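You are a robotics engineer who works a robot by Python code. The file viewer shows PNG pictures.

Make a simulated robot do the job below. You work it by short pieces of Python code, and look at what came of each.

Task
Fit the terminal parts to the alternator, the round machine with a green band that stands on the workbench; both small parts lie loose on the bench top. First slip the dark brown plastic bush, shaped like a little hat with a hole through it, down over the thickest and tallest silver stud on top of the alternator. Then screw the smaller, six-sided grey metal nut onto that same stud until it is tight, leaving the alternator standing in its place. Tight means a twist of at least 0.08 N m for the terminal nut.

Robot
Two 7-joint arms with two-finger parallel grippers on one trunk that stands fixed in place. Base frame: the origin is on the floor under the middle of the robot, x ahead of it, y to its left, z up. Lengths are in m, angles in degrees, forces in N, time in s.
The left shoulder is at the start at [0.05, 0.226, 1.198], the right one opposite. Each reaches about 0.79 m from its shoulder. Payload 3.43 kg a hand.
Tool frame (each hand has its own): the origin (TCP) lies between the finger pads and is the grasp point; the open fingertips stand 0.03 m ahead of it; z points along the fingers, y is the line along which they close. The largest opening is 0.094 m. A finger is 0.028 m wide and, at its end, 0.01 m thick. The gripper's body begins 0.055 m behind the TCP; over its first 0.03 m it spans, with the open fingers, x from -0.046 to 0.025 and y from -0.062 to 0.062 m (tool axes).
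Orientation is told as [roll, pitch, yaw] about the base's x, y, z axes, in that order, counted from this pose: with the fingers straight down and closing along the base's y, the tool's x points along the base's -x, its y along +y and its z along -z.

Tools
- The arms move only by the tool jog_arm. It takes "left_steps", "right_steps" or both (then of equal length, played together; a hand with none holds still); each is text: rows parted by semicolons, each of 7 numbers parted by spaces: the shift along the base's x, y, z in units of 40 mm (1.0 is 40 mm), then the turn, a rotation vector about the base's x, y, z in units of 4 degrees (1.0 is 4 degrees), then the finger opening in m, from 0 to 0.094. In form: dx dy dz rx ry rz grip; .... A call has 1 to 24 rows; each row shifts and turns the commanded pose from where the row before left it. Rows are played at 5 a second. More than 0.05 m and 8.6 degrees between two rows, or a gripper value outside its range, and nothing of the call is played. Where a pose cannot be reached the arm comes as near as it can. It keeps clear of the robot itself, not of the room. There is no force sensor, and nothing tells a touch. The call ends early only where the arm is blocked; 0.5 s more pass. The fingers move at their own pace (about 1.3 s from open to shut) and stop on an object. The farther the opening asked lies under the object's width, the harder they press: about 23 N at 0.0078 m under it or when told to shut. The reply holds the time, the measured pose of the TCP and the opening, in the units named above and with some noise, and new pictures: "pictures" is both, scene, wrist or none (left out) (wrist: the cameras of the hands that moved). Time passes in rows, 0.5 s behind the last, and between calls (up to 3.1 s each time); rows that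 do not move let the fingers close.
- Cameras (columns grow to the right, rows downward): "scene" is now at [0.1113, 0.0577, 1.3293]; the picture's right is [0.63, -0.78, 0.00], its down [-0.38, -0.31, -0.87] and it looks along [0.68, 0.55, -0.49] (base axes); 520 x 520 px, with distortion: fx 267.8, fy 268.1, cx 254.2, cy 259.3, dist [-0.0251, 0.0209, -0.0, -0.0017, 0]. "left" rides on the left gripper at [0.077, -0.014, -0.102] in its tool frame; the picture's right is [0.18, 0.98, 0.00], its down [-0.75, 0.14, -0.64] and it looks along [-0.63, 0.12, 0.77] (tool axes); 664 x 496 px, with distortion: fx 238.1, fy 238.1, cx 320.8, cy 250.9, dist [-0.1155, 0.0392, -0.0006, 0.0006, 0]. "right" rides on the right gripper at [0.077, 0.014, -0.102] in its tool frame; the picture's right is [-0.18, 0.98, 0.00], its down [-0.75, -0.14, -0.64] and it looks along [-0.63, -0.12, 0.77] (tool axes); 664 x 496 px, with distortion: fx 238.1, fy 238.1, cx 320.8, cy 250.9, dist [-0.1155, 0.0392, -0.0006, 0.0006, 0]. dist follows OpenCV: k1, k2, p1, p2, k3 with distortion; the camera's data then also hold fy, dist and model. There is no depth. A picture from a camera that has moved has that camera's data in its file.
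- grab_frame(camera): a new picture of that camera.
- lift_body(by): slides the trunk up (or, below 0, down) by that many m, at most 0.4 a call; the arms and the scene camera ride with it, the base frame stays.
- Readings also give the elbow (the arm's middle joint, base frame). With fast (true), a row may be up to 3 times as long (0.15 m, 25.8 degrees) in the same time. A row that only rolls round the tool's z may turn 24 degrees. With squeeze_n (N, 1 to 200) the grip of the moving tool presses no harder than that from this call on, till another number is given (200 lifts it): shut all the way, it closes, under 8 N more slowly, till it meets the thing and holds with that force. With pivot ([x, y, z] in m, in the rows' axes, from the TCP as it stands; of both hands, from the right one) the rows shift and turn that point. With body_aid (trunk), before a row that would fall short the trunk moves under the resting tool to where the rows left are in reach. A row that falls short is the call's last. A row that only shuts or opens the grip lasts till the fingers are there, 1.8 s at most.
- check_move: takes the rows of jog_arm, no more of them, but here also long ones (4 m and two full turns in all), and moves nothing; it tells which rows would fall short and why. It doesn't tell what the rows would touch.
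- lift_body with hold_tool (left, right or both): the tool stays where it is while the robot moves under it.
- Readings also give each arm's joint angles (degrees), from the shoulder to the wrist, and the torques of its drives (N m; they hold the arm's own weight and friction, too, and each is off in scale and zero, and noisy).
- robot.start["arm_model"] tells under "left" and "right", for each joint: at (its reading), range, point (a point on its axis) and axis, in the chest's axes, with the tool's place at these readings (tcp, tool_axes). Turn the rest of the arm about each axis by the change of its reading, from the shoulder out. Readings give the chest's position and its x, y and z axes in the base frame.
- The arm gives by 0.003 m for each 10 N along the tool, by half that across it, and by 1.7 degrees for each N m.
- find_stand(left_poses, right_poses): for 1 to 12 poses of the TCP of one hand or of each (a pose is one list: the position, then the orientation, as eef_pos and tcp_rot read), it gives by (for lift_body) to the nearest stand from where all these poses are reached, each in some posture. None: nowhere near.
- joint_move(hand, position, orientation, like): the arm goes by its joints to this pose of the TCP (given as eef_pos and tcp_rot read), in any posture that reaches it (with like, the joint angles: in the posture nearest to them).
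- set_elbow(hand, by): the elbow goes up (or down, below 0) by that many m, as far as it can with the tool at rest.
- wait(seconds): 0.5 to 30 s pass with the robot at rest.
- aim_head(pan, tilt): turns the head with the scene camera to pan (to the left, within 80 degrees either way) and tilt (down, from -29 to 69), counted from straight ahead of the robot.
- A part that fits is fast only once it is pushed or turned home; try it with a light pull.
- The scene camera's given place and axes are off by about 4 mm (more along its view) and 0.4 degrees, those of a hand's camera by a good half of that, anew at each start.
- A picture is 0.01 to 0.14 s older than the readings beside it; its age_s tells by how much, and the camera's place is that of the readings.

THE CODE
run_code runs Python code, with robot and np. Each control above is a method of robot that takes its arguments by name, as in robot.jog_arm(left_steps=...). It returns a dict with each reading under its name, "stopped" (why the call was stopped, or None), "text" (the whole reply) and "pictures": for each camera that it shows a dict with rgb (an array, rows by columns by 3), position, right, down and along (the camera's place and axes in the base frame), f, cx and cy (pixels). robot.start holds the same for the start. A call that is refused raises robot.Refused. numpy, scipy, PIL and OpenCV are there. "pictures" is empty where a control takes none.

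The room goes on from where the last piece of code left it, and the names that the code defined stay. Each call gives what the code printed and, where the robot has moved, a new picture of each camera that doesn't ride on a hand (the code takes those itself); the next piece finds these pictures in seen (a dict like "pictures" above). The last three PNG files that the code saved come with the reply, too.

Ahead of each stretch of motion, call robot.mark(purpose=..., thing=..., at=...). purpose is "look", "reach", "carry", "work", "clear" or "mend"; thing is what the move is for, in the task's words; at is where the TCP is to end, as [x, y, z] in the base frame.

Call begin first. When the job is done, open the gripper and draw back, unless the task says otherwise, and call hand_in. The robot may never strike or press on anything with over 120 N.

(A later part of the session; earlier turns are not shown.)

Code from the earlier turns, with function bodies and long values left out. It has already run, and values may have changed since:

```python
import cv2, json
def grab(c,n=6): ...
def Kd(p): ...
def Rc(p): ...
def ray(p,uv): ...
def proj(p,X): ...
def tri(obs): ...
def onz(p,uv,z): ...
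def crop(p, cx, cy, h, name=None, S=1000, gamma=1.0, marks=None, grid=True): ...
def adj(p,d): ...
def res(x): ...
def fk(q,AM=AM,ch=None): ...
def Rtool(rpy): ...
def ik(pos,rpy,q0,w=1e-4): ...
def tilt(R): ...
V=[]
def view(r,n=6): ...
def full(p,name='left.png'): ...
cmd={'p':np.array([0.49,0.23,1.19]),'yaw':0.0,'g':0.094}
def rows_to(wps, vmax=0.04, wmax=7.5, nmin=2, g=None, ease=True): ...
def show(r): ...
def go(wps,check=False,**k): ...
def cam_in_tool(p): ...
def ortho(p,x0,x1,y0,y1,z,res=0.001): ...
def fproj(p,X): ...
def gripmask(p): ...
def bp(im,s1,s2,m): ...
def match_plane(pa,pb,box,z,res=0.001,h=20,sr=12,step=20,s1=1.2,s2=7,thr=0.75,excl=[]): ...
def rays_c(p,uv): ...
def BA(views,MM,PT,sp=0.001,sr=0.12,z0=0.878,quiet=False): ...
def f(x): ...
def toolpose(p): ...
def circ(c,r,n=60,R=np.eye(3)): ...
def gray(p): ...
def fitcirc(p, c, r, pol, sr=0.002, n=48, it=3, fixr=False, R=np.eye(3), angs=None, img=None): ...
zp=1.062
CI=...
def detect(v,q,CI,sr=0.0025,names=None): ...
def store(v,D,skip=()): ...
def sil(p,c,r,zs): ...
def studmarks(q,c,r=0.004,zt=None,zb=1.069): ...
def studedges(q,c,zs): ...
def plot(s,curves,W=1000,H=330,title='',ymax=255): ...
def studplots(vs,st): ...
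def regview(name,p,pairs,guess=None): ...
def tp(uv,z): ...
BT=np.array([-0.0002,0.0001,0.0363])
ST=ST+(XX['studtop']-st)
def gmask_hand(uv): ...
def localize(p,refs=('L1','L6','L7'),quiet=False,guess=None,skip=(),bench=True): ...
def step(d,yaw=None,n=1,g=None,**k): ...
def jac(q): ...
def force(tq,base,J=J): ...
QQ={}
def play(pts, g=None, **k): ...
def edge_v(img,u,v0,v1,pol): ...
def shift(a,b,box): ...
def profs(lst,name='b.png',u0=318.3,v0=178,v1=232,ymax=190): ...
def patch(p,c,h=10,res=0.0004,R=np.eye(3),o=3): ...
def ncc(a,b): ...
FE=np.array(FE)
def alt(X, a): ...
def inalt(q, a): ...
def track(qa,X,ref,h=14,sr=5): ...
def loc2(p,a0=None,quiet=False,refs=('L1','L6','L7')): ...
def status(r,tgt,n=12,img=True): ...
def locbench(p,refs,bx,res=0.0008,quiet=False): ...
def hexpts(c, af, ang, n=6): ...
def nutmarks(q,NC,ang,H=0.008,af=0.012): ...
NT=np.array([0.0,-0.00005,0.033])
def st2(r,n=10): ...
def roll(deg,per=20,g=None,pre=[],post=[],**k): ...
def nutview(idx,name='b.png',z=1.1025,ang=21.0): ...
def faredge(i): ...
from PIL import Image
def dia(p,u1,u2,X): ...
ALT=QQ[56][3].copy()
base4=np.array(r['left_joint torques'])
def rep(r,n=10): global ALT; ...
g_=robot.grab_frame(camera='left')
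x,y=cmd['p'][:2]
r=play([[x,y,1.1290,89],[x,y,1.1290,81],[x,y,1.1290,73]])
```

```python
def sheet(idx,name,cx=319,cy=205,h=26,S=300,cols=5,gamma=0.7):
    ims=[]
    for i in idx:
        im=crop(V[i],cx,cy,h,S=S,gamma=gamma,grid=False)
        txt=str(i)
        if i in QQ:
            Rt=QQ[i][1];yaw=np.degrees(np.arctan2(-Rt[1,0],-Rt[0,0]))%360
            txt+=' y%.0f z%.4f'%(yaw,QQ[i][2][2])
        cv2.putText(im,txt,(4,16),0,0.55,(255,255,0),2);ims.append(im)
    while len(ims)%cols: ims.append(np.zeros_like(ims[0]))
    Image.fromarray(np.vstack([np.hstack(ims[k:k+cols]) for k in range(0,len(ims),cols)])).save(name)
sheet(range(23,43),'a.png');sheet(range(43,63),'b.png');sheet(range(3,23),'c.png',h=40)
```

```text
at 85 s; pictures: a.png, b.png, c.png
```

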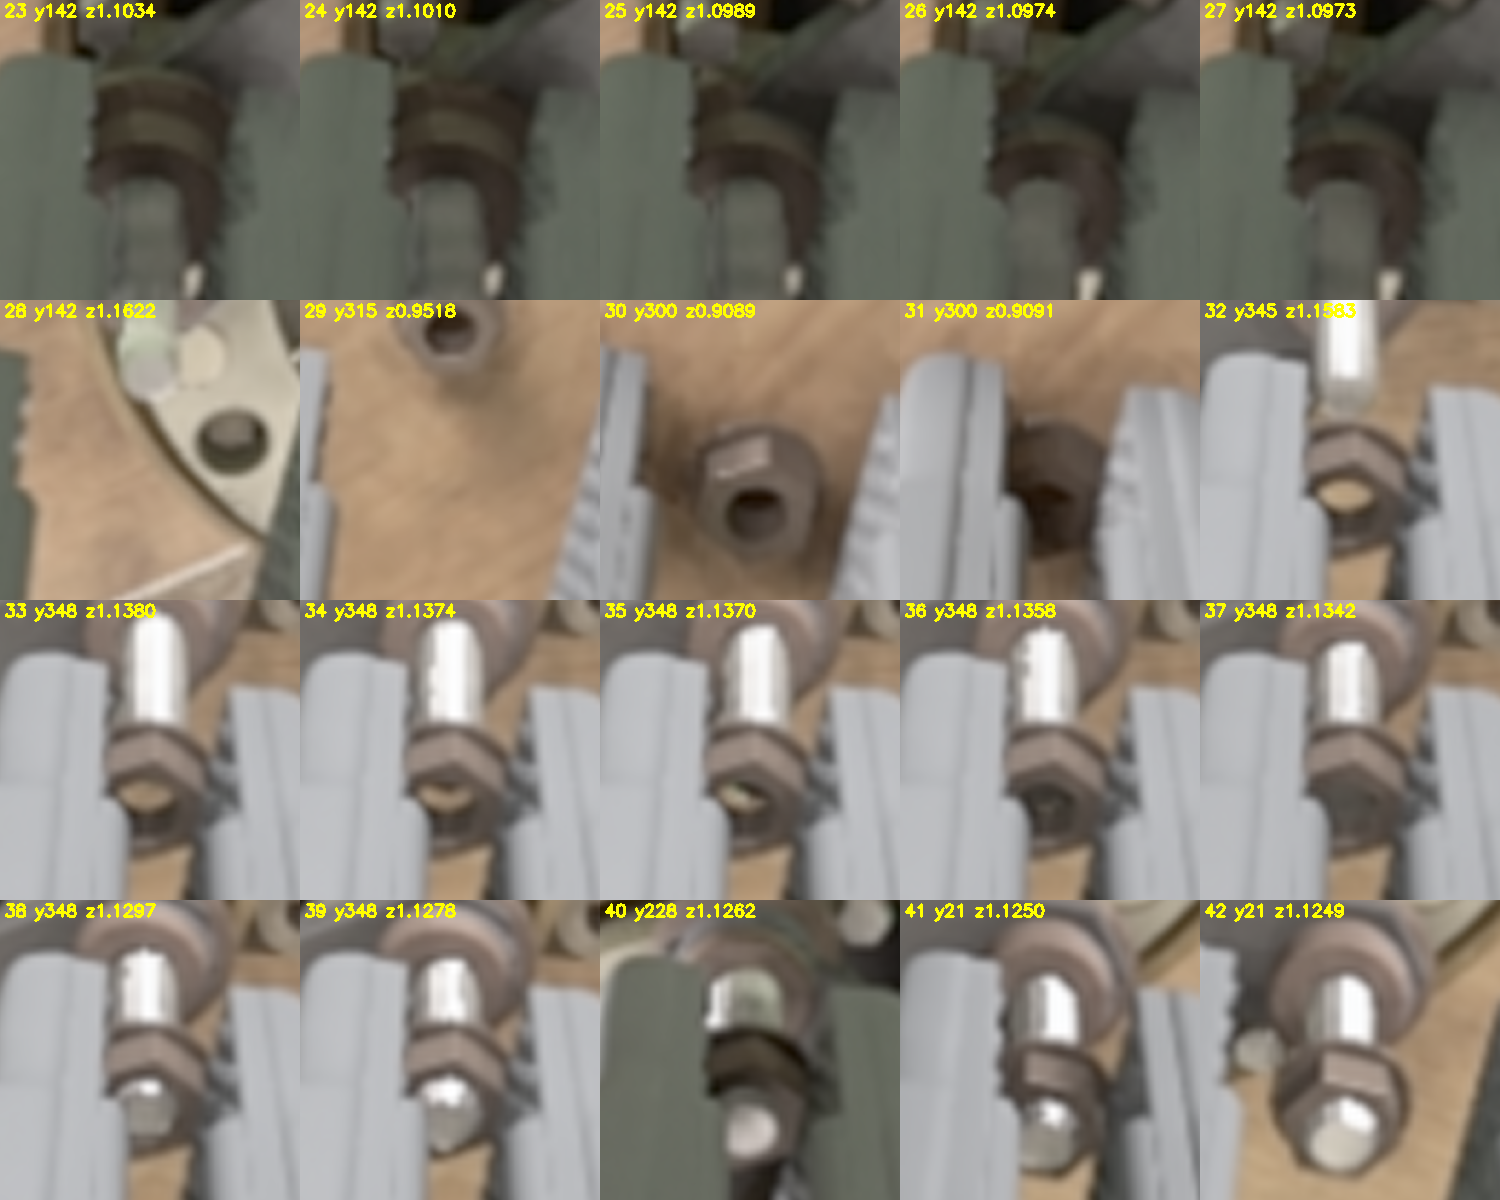

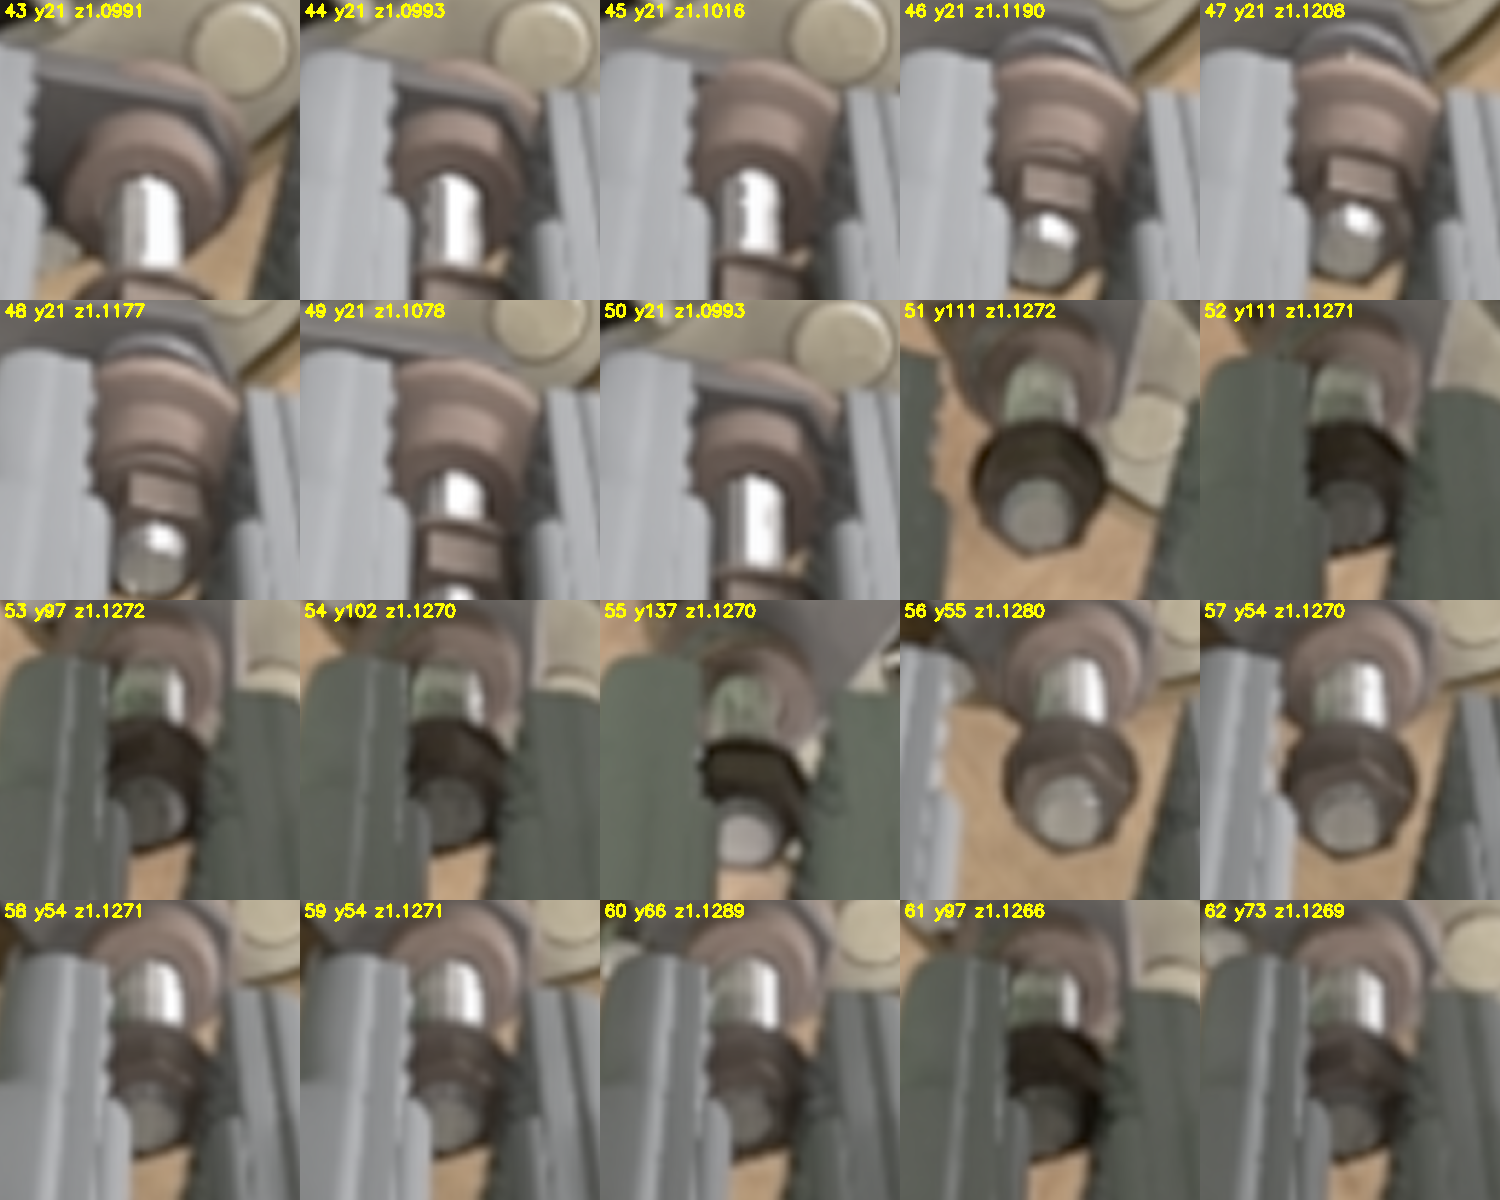

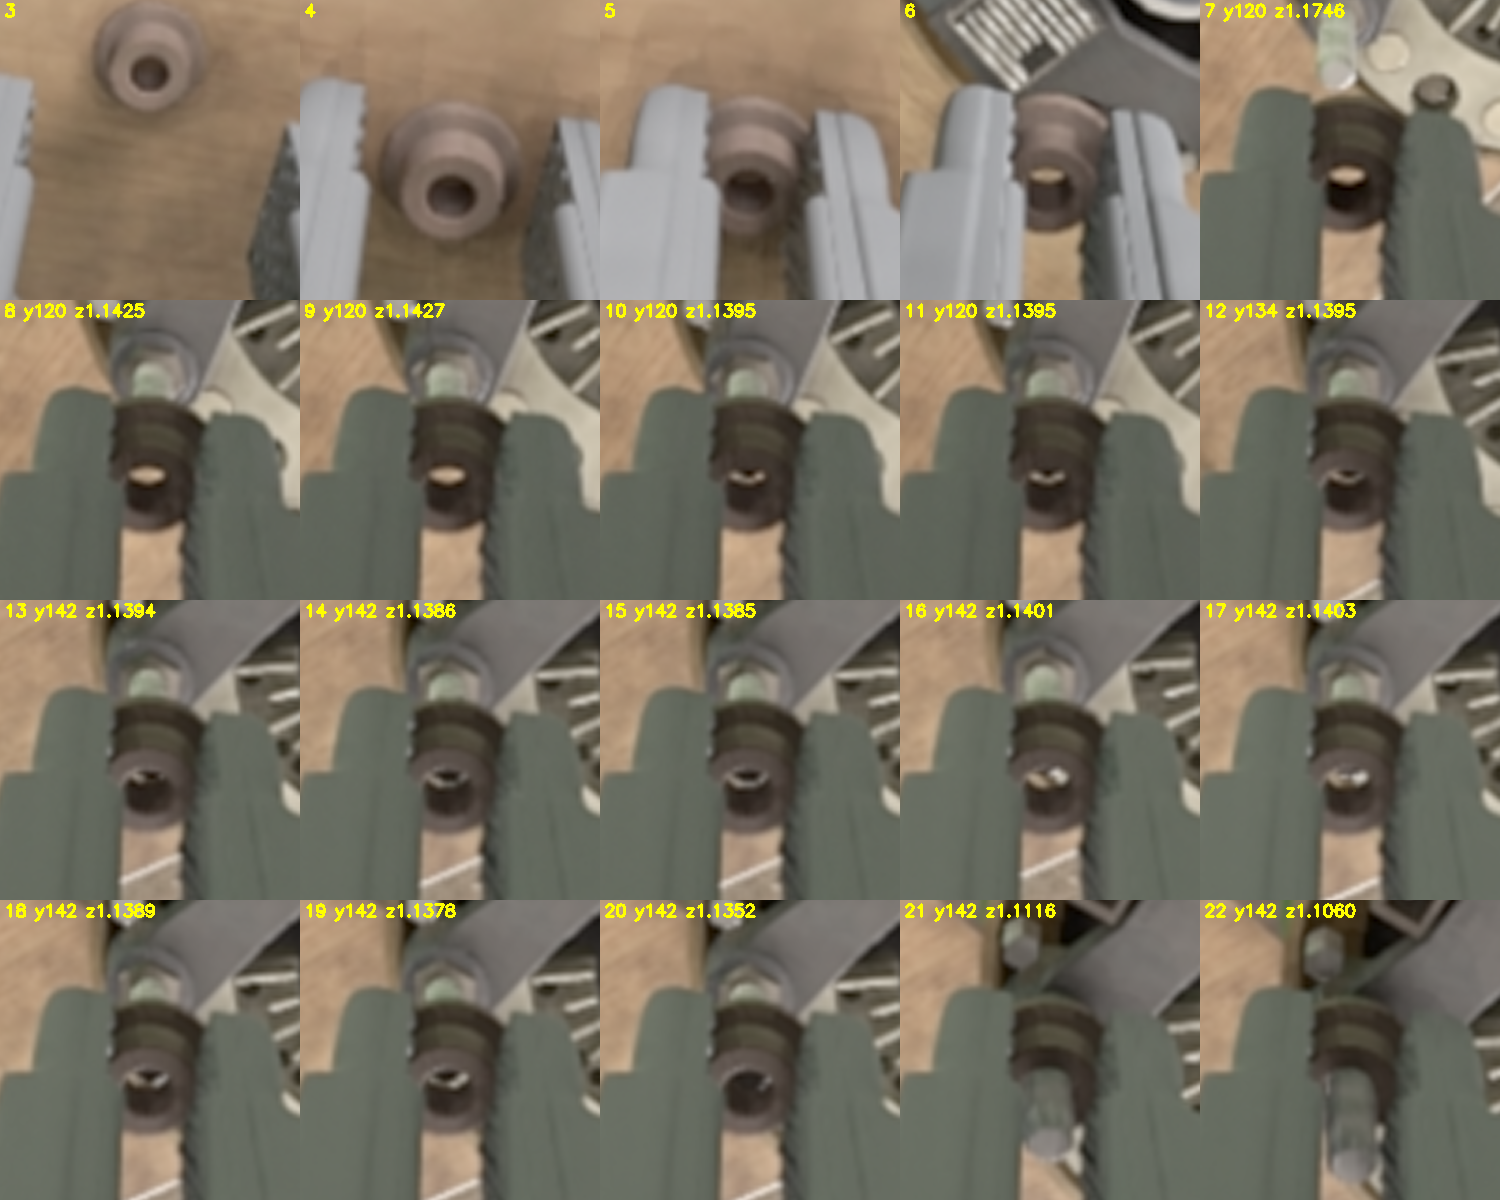

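```python
a=crop(QQ[43][0],335,185,55,S=750,gamma=0.75);b=crop(QQ[47][0],335,185,55,S=750,gamma=0.75)
Image.fromarray(np.hstack([a,b])).save('a.png')
a=crop(QQ[8][0],322,178,32,S=750,gamma=0.75);b=crop(QQ[16][0],322,178,32,S=750,gamma=0.75)
Image.fromarray(np.hstack([a,b])).save('b.png')
full(V[6],'c.png')
```

```text
at 85 s; pictures: a.png, b.png, c.png
```

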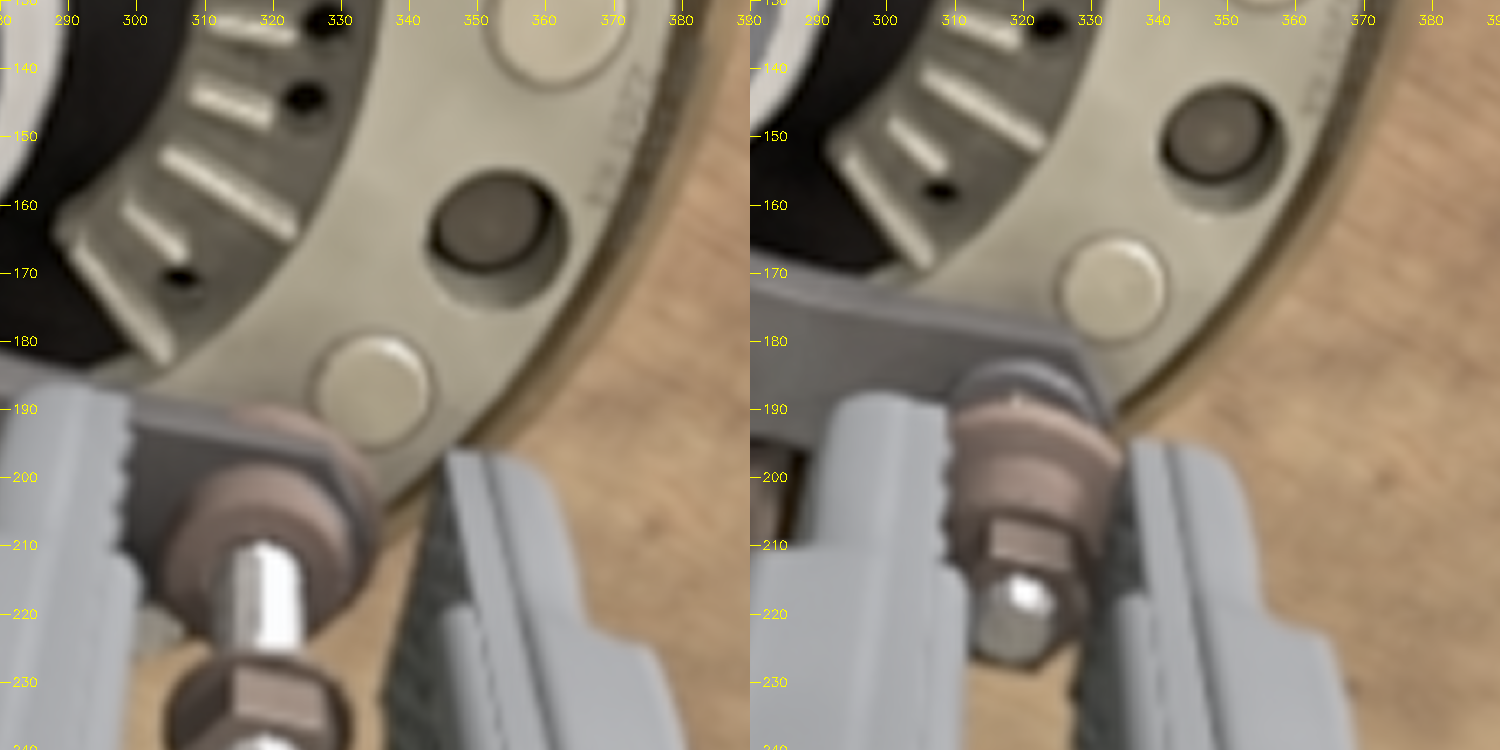

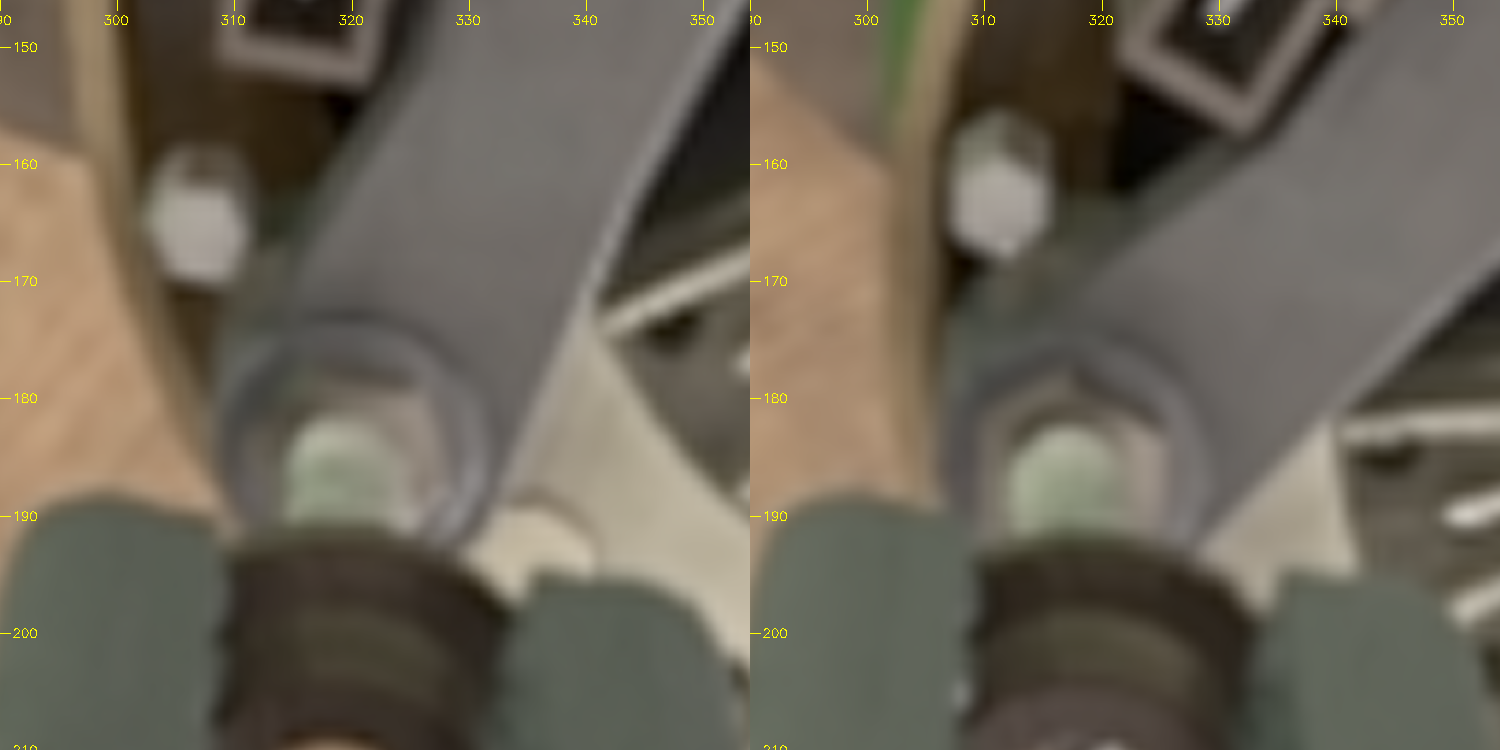

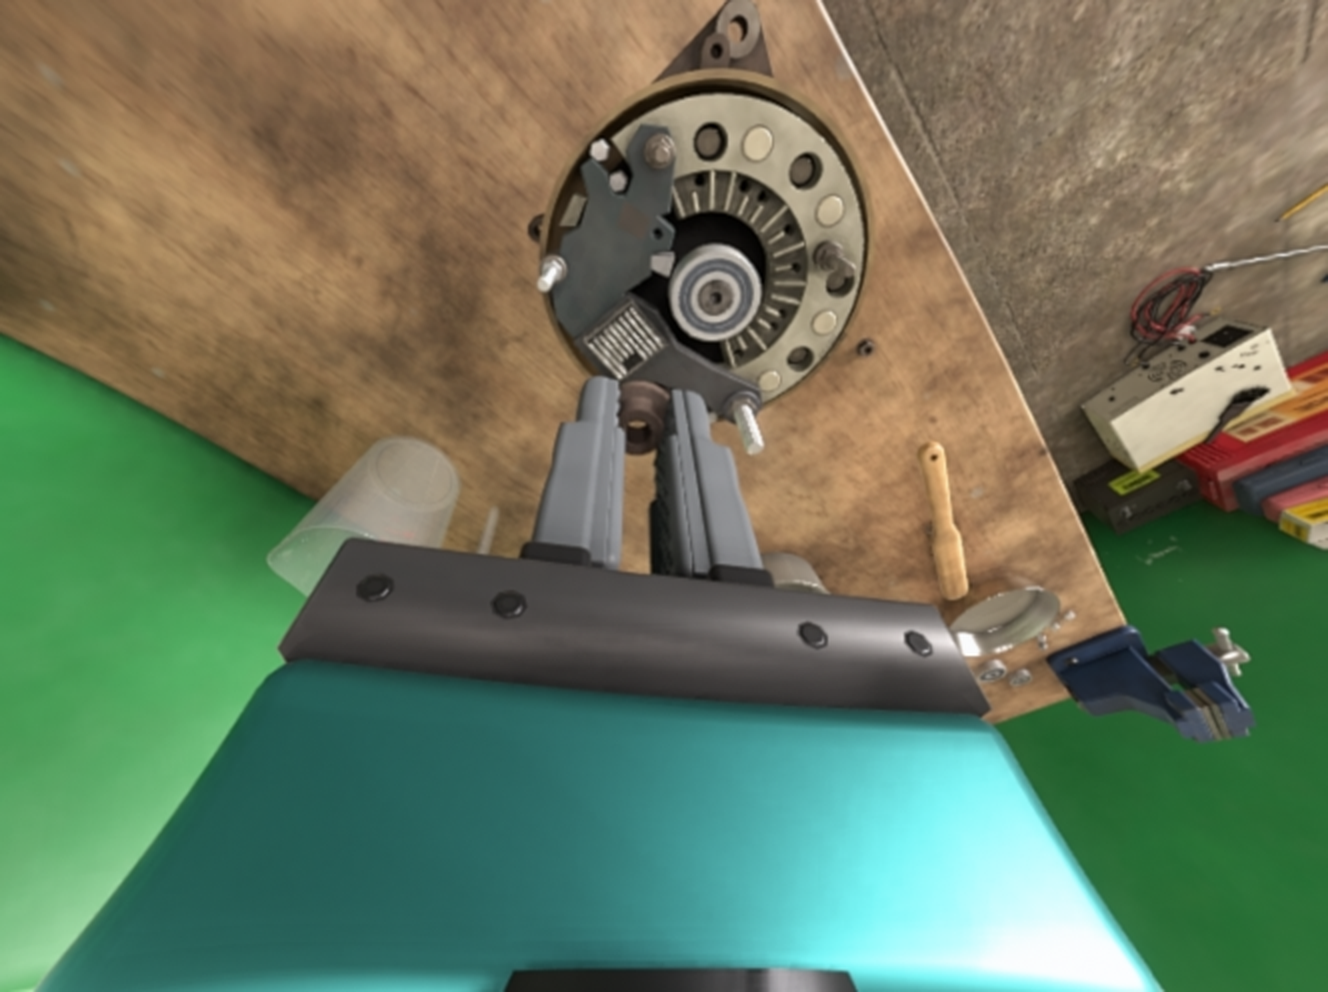

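```python
print({k:(np.round(v[0],4),round(v[1],4)) for k,v in CI.items()})
print(np.round(FE,4));print('ST',ST,'BT',BT,'zp',zp)
def zline(i,uv):
    q,Rt,t,a=QQ[i];s=alt(ST,a)[0];v=ray(q,uv);o=q['position']
    k=((s-o)[:2]@v[:2])/(v[:2]@v[:2]);return (o+k*v)
# overlay rings of given radius at several z on views 16 and 43
def rings(i,specs,cx,cy,h):
    q,Rt,t,a=QQ[i];s=alt(ST,a)[0]
    mk=np.vstack([fproj(q,circ(np.array([s[0],s[1],z]),r,40)) for z,r in specs])
    return crop(q,cx,cy,h,S=750,gamma=0.7,marks=mk)
Image.fromarray(np.hstack([rings(16,[(1.070,0.0087),(1.073,0.0039)],320,185,25),rings(43,[(1.063,0.0105),(1.0736,0.0075)],320,205,25)])).save('a.png')
```

```text
{'h1': (array([0.4865, 0.3601, 1.0624]), 0.0063), 'h2': (array([0.4662, 0.3926, 1.0625]), 0.0063), 'd1': (array([0.4742, 0.3726, 1.0629]), 0.005), 'd2': (array([0.4666, 0.4108, 1.0628]), 0.005), 'd3': (array([0.4931, 0.4484, 1.0628]), 0.005), 'h4': (array([0.5113, 0.4555, 1.0624]), 0.0063), 'd4': (array([0.5286, 0.454 , 1.0632]), 0.005), 'bearing': (array([0.5201, 0.3987, 1.0846]), 0.0146), 'bearin2': (array([0.5201, 0.3987, 1.0846]), 0.0097), 'h3': (array([0.479 , 0.4381, 1.0624]), 0.0063)}
[[0.5688 0.3961 1.0737]
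 [0.5552 0.3897 1.074 ]
 [0.5547 0.3973 1.0738]
 [0.5215 0.3685 1.0663]
 [0.539  0.3388 1.0595]
 [0.5267 0.4353 1.0623]
 [0.4999 0.4241 1.0619]
 [0.4929 0.3755 1.0618]
 [0.5281 0.3782 1.0656]
 [0.5381 0.4339 1.0628]]
ST [0.54651234 0.45261822 1.104569  ] BT [-0.0002  0.0001  0.0363] zp 1.062
at 85 s; pictures: a.png
```

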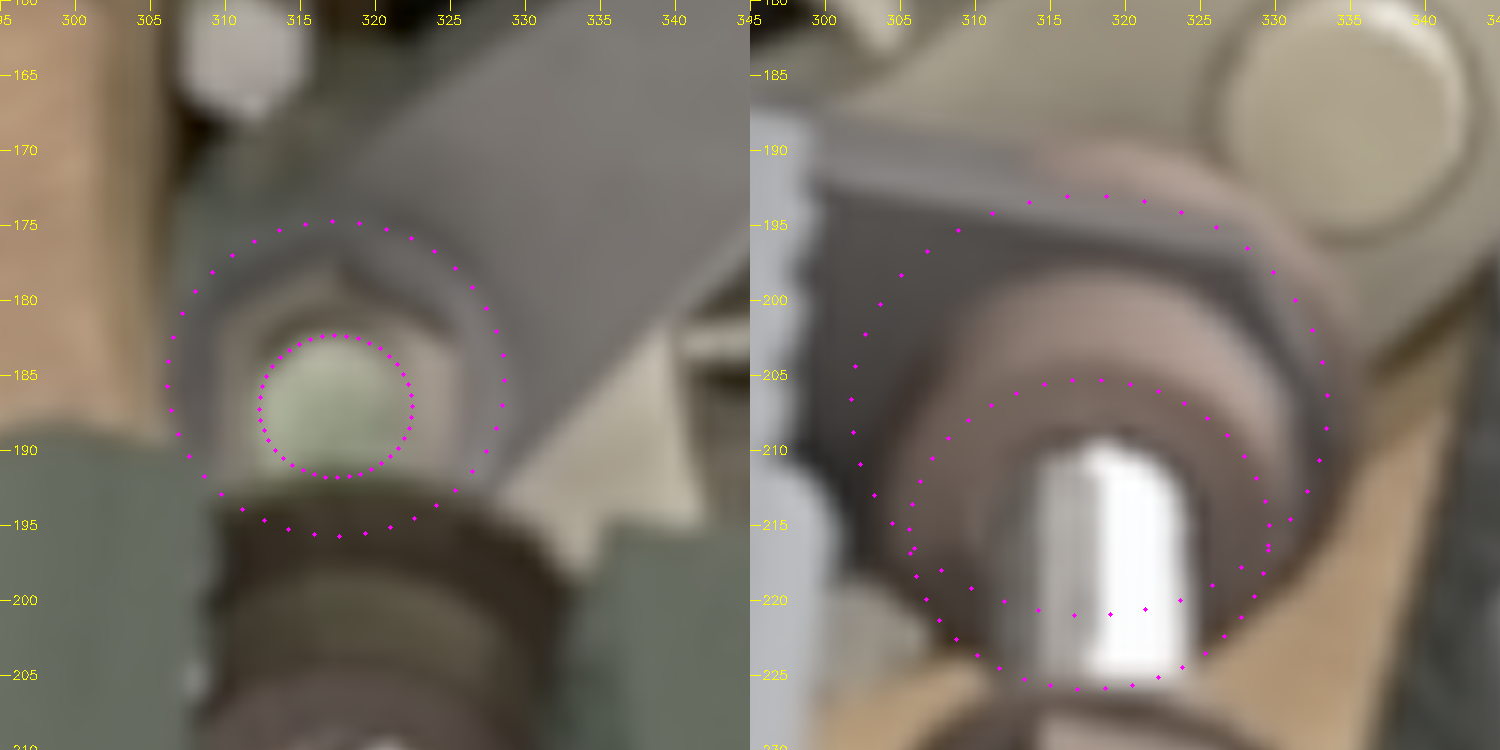

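```python
robot.mark(purpose='mend',thing='nut',at=[0.545,0.4549,1.137])
r=play([[x,y,1.1292,81],[x,y,1.1295,89],[x,y,1.1298,97],[x,y,1.1302,105],[x,y,1.1315,113],[x,y,1.1335,121]])
rep(r)
```

```text
t 86.7 None pos [0.5448, 0.4546, 1.133] rot [-0.1, -0.1, 121.0] w 0.0128 
 q [113.0, 47.6, -109.3, 49.8, -77.2, 98.3, -58.5] 
 tq [10.85, -2.73, 5.49, -1.2, 0.05, 0.09, -0.02] elbow [0.2536, 0.4366, 1.2777] cmd [0.5449 0.4549 1.1335] 121.0
loc 14 242 rms 0.19 alt mm,deg [-0.06 -0.1 ] 2.67 tool [0.5438 0.4533 1.1298] [-1.2000e-01  7.0000e-02  1.2112e+02]
63 stud in tool mm [-0.34 -0.26 25.25] move needed mm [-0.01  0.4   7.75] F [ 0.71  0.16 -0.91]
F [ 0.23 -0.14 -0.47] edge 35.1 J7 -0.02 w 0.0128
at 87 s; pictures: scene, a.png
```

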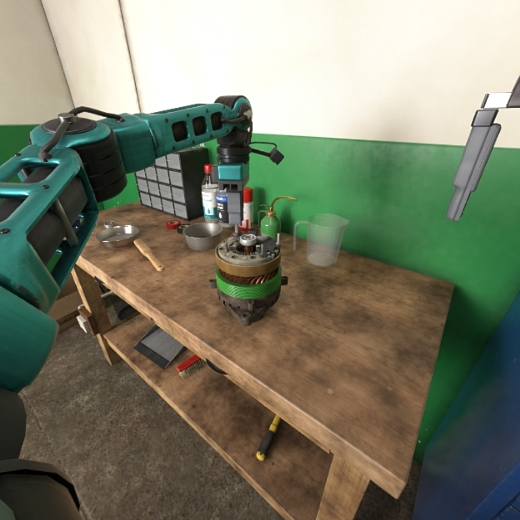

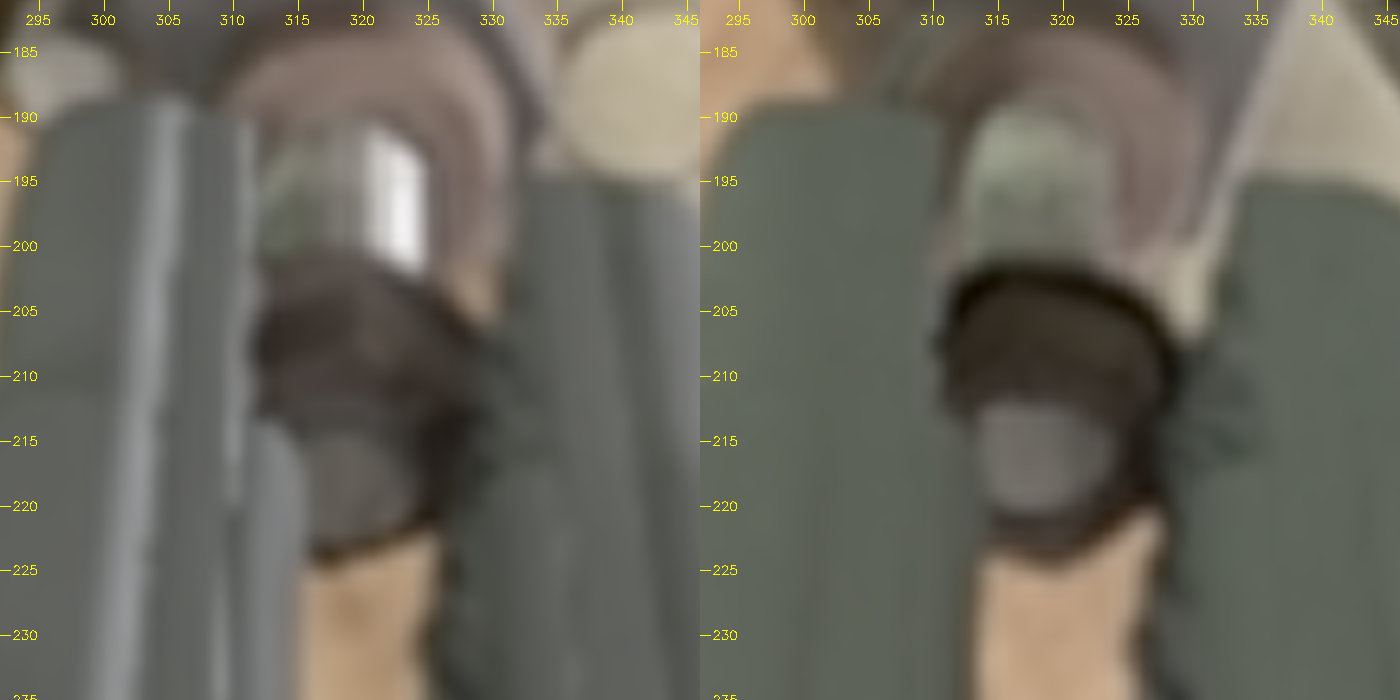

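```python
r=play([[x,y,1.1350,129],[x,y,1.1365,137],[x,y,1.1375,145],[x,y,1.1375,168],[x,y,1.1375,191],[x,y,1.1375,214],[x,y,1.1375,230]])
rep(r)
```

```text
t 88.7 None pos [0.5443, 0.4552, 1.1362] rot [0.0, -0.1, -129.7] w 0.0128 
 q [114.8, 47.1, -113.2, 49.5, -74.5, 97.5, 50.3] 
 tq [10.06, -3.55, 5.73, -0.69, 0.86, 0.29, 0.03] elbow [0.2519, 0.436, 1.2837] cmd [0.5449 0.4549 1.1375] 230.0
loc 0 250 rms 0.0 alt mm,deg [-0.06 -0.1 ] 2.67 tool [0.5446 0.4539 1.1347] [ 1.0000e-01 -5.0000e-02 -1.2962e+02]
64 stud in tool mm [-0.58 -0.38 30.12] move needed mm [-0.62 -0.24  2.88] F [1.61 3.48 0.21]
F [1.13 3.17 0.56] edge 50.6 J7 0.03 w 0.0128
at 89 s; pictures: scene, a.png
```

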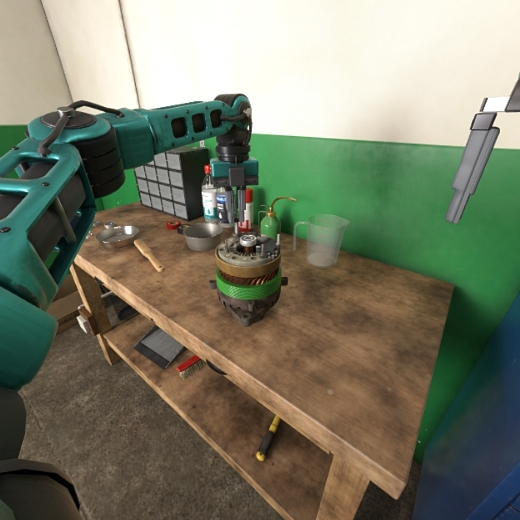

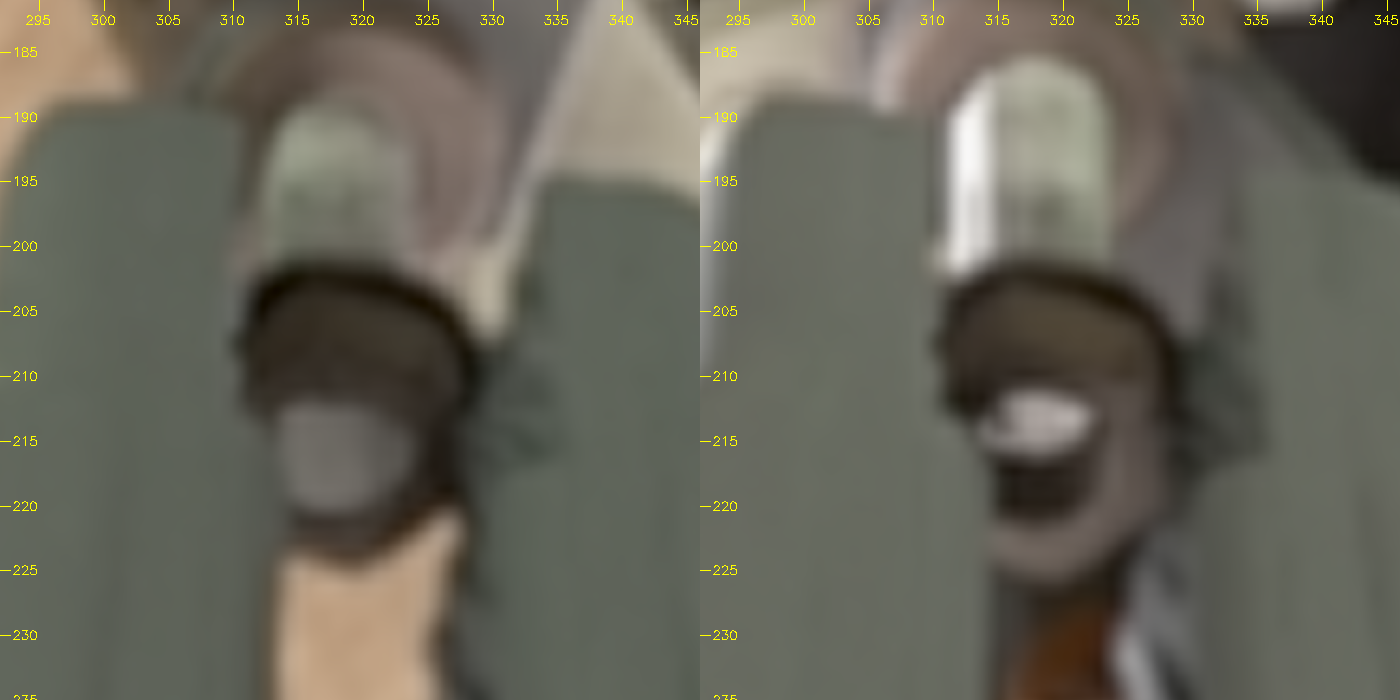

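```python
robot.mark(purpose='work',thing='nut',at=[0.545,0.4549,1.129])
r=play([[x,y,1.1375,210],[x,y,1.1375,190],[x,y,1.1369,182],[x,y,1.1362,174],[x,y,1.1355,166],[x,y,1.1348,158]])
rep(r)
```

```text
t 90.2 None pos [0.5446, 0.4543, 1.1347] rot [-0.2, -0.2, 158.0] w 0.0128 
 q [113.6, 47.5, -110.8, 49.8, -76.3, 97.9, -21.6] 
 tq [10.32, -2.22, 5.51, -1.18, 0.0, 0.06, 0.04] elbow [0.2546, 0.4369, 1.2809] cmd [0.5449 0.4549 1.1348] 158.0
loc 9 309 rms 0.29 alt mm,deg [ 0.47 -0.34] 2.55 tool [0.5441 0.4532 1.1315] [-1.0000e-01 -0.0000e+00  1.5811e+02]
65 stud in tool mm [ 0.38 -0.32 26.95] move needed mm [0.44 0.1  6.05] F [ 0.58 -0.04 -0.28]
F [ 0.1  -0.35  0.13] edge 50.7 J7 0.04 w 0.0128
at 90 s; pictures: scene, a.png
```

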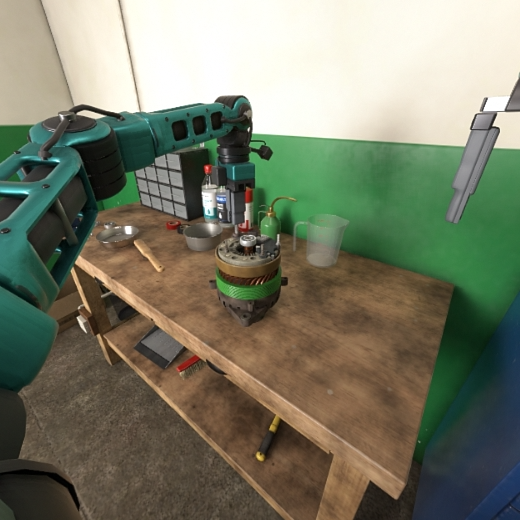

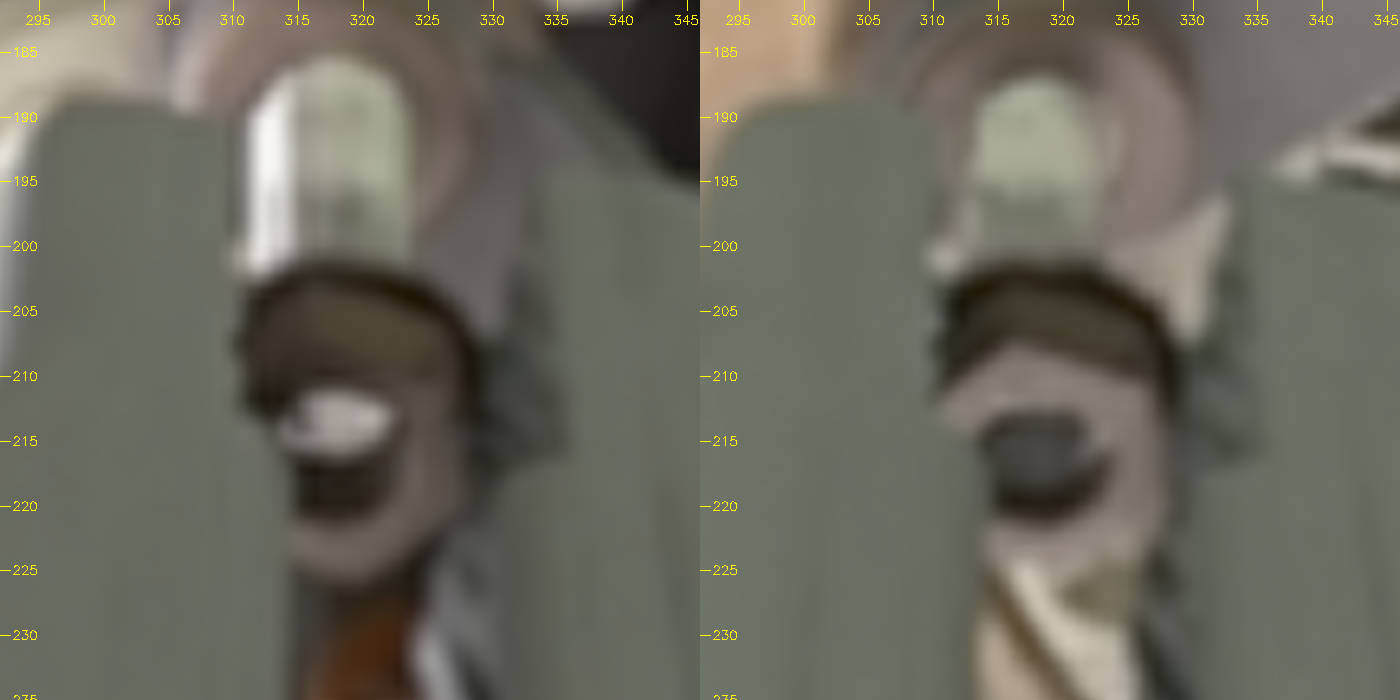

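```python
r=play([[x,y,1.1332,150],[x,y,1.1318,142],[x,y,1.1308,134],[x,y,1.1303,126],[x,y,1.1303,118]])
rep(r)
```

```text
t 91.6 None pos [0.5455, 0.4552, 1.1291] rot [-0.3, 0.1, 118.0] w 0.0131 
 q [111.9, 48.1, -107.8, 50.3, -78.2, 97.9, -61.2] 
 tq [10.11, -2.71, 5.53, -0.93, 0.12, 0.44, -0.08] elbow [0.2542, 0.4382, 1.2743] cmd [0.5449 0.4549 1.1303] 118.0
loc 14 231 rms 0.08 alt mm,deg [ 0.09 -0.14] 0.58 tool [0.5452 0.4535 1.1266] [ -0.31   0.29 118.24]
66 stud in tool mm [ 0.99 -0.25 22.08] move needed mm [ 0.57 -0.76 10.93] F [ 2.22  0.61 -0.61]
F [ 1.74  0.31 -0.13] edge 22.8 J7 -0.08 w 0.0131
at 92 s; pictures: scene, a.png
```

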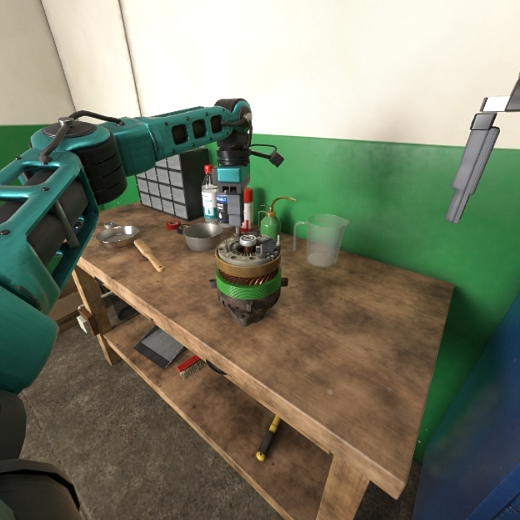

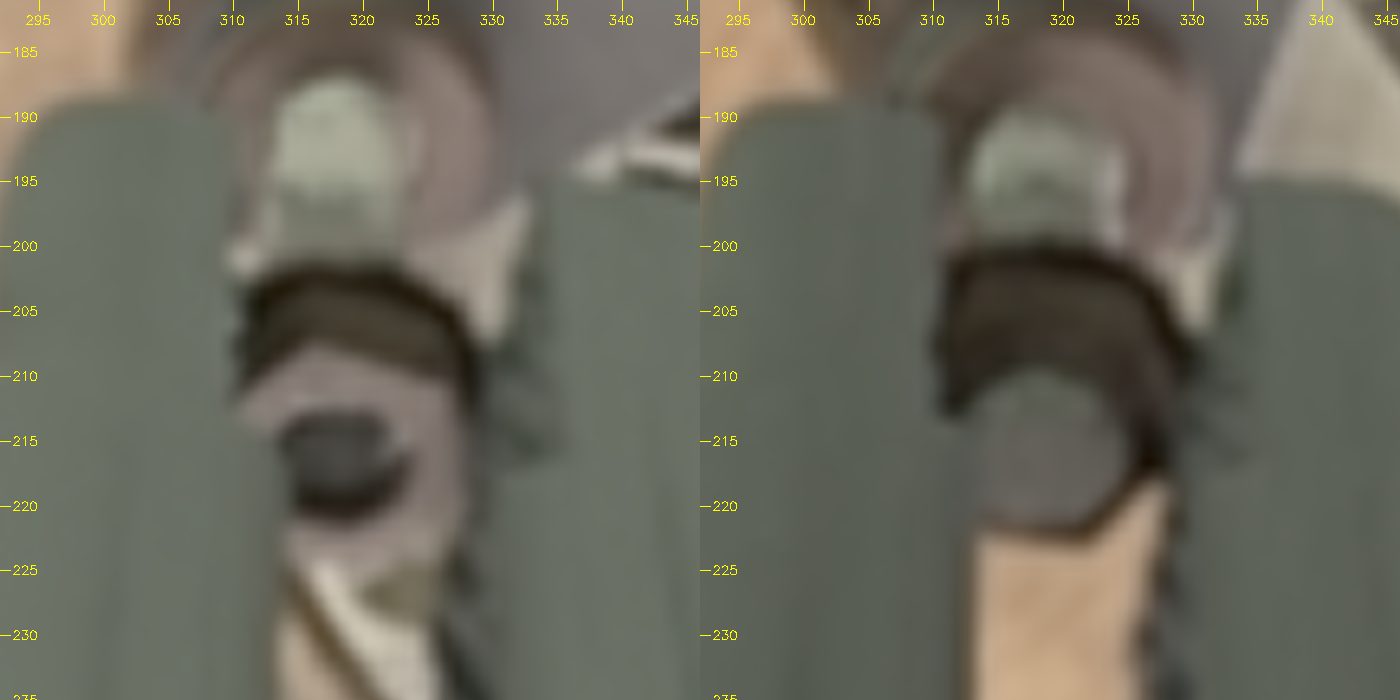

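```python
for i in range(8,28):
    q,Rt,t,a=QQ[i][:4] if len(QQ[i])>3 else (*QQ[i],np.zeros(3))
    s_=alt(ST,a)[0];print(i,((Rt.T@(s_-t)-BT)*1000).round(2),t.round(4),np.round(a,4))
for i in range(33,43):
    q,Rt,t,a=QQ[i];s_=alt(ST,a)[0];print(i,((Rt.T@(s_-t)-NT)*1000).round(2),t.round(4),np.round(a,4))
full(QQ[63][0],'a.png');full(QQ[42][0],'b.png')
```

```text
8 [0.33 0.73 1.62] [0.5471 0.4532 1.1425] [ 0.0001 -0.0001 -0.0002]
9 [-0.13 -0.36  1.79] [0.5464 0.4522 1.1427] [ 0.     -0.0001 -0.0003]
10 [-0.13 -0.4  -1.39] [0.5463 0.4522 1.1395] [ 0.0001 -0.0001 -0.0007]
11 [-0.15 -0.2  -1.38] [0.5466 0.4523 1.1395] [ 0.0001 -0.0001 -0.0011]
12 [ 0.01  0.14 -1.39] [0.5468 0.4526 1.1395] [ 0.0001 -0.0001 -0.0025]
13 [-0.1   0.13 -1.44] [0.5466 0.4525 1.1394] [ 0.0002 -0.0002  0.0049]
14 [-0.58  0.07 -2.28] [0.5465 0.4523 1.1386] [ 0.0001 -0.0002  0.009 ]
15 [-0.55  0.08 -2.4 ] [0.5465 0.4524 1.1385] [ 0.0001 -0.0002  0.009 ]
16 [ 0.03 -0.79 -0.77] [0.5455 0.4523 1.1401] [ 0.0002 -0.0002  0.0161]
17 [-0.2   0.53 -0.54] [0.545  0.4541 1.1403] [ 0.0002 -0.0002  0.0158]
18 [-0.34  0.49 -1.99] [0.5452 0.4541 1.1389] [ 0.0002 -0.0001  0.0162]
19 [ 0.13 -0.46 -3.02] [0.5443 0.4535 1.1378] [ 0.0002 -0.0002  0.0153]
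20 [ 0.15  0.4  -5.6 ] [0.5448 0.4542 1.1352] [ 0.0001 -0.0001  0.0163]
21 [  1.98  -0.14 -29.15] [0.5438 0.4543 1.1116] [ 0.0002 -0.0002  0.0221]
22 [  1.97   0.31 -34.74] [0.5449 0.4543 1.106 ] [ 0.0003 -0.0001  0.0133]
23 [ 1.930e+00 -1.000e-02 -3.737e+01] [0.5454 0.4536 1.1034] [ 0.0003 -0.0002  0.0029]
24 [  2.08   0.04 -39.74] [0.5454 0.4537 1.101 ] [ 0.0003 -0.0001  0.0023]
25 [ 2.210e+00  4.000e-02 -4.192e+01] [0.5456 0.4537 1.0989] [ 0.0004 -0.0001  0.001 ]
26 [  2.4   -1.   -43.39] [0.5448 0.453  1.0974] [ 0.0003 -0.0001  0.0019]
27 [  2.53  -0.68 -43.43] [0.545  0.4532 1.0973] [ 0.0003 -0.0002 -0.0011]
33 [1.49 0.52 0.41] [0.548  0.4528 1.138 ] [0.0002 0.0007 0.002 ]
34 [ 0.76  0.09 -0.16] [0.5474 0.4534 1.1374] [0.0002 0.0007 0.0021]
35 [ 0.11  1.08 -0.58] [0.5465 0.4525 1.137 ] [0.0003 0.0007 0.002 ]
36 [ 0.01 -0.52 -1.8 ] [0.5469 0.454  1.1358] [0.0003 0.0006 0.0019]
37 [-1.1  -0.1  -3.37] [0.5456 0.4539 1.1342] [0.0003 0.0006 0.0033]
38 [-0.2  -0.51 -7.89] [0.5466 0.4541 1.1297] [0.0003 0.0007 0.0036]
39 [-0.42 -0.21 -9.74] [0.5463 0.4538 1.1278] [0.0003 0.0007 0.0027]
40 [  0.13  -0.35 -11.41] [0.5468 0.4531 1.1262] [0.0003 0.0007 0.0036]
41 [ -1.07  -0.13 -12.62] [0.5464 0.4522 1.125 ] [-0.0001  0.0003 -0.0184]
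42 [ -1.07  -0.4  -12.66] [0.5463 0.4525 1.1249] [-0.0001  0.0003 -0.017 ]
at 92 s; pictures: a.png, b.png
```

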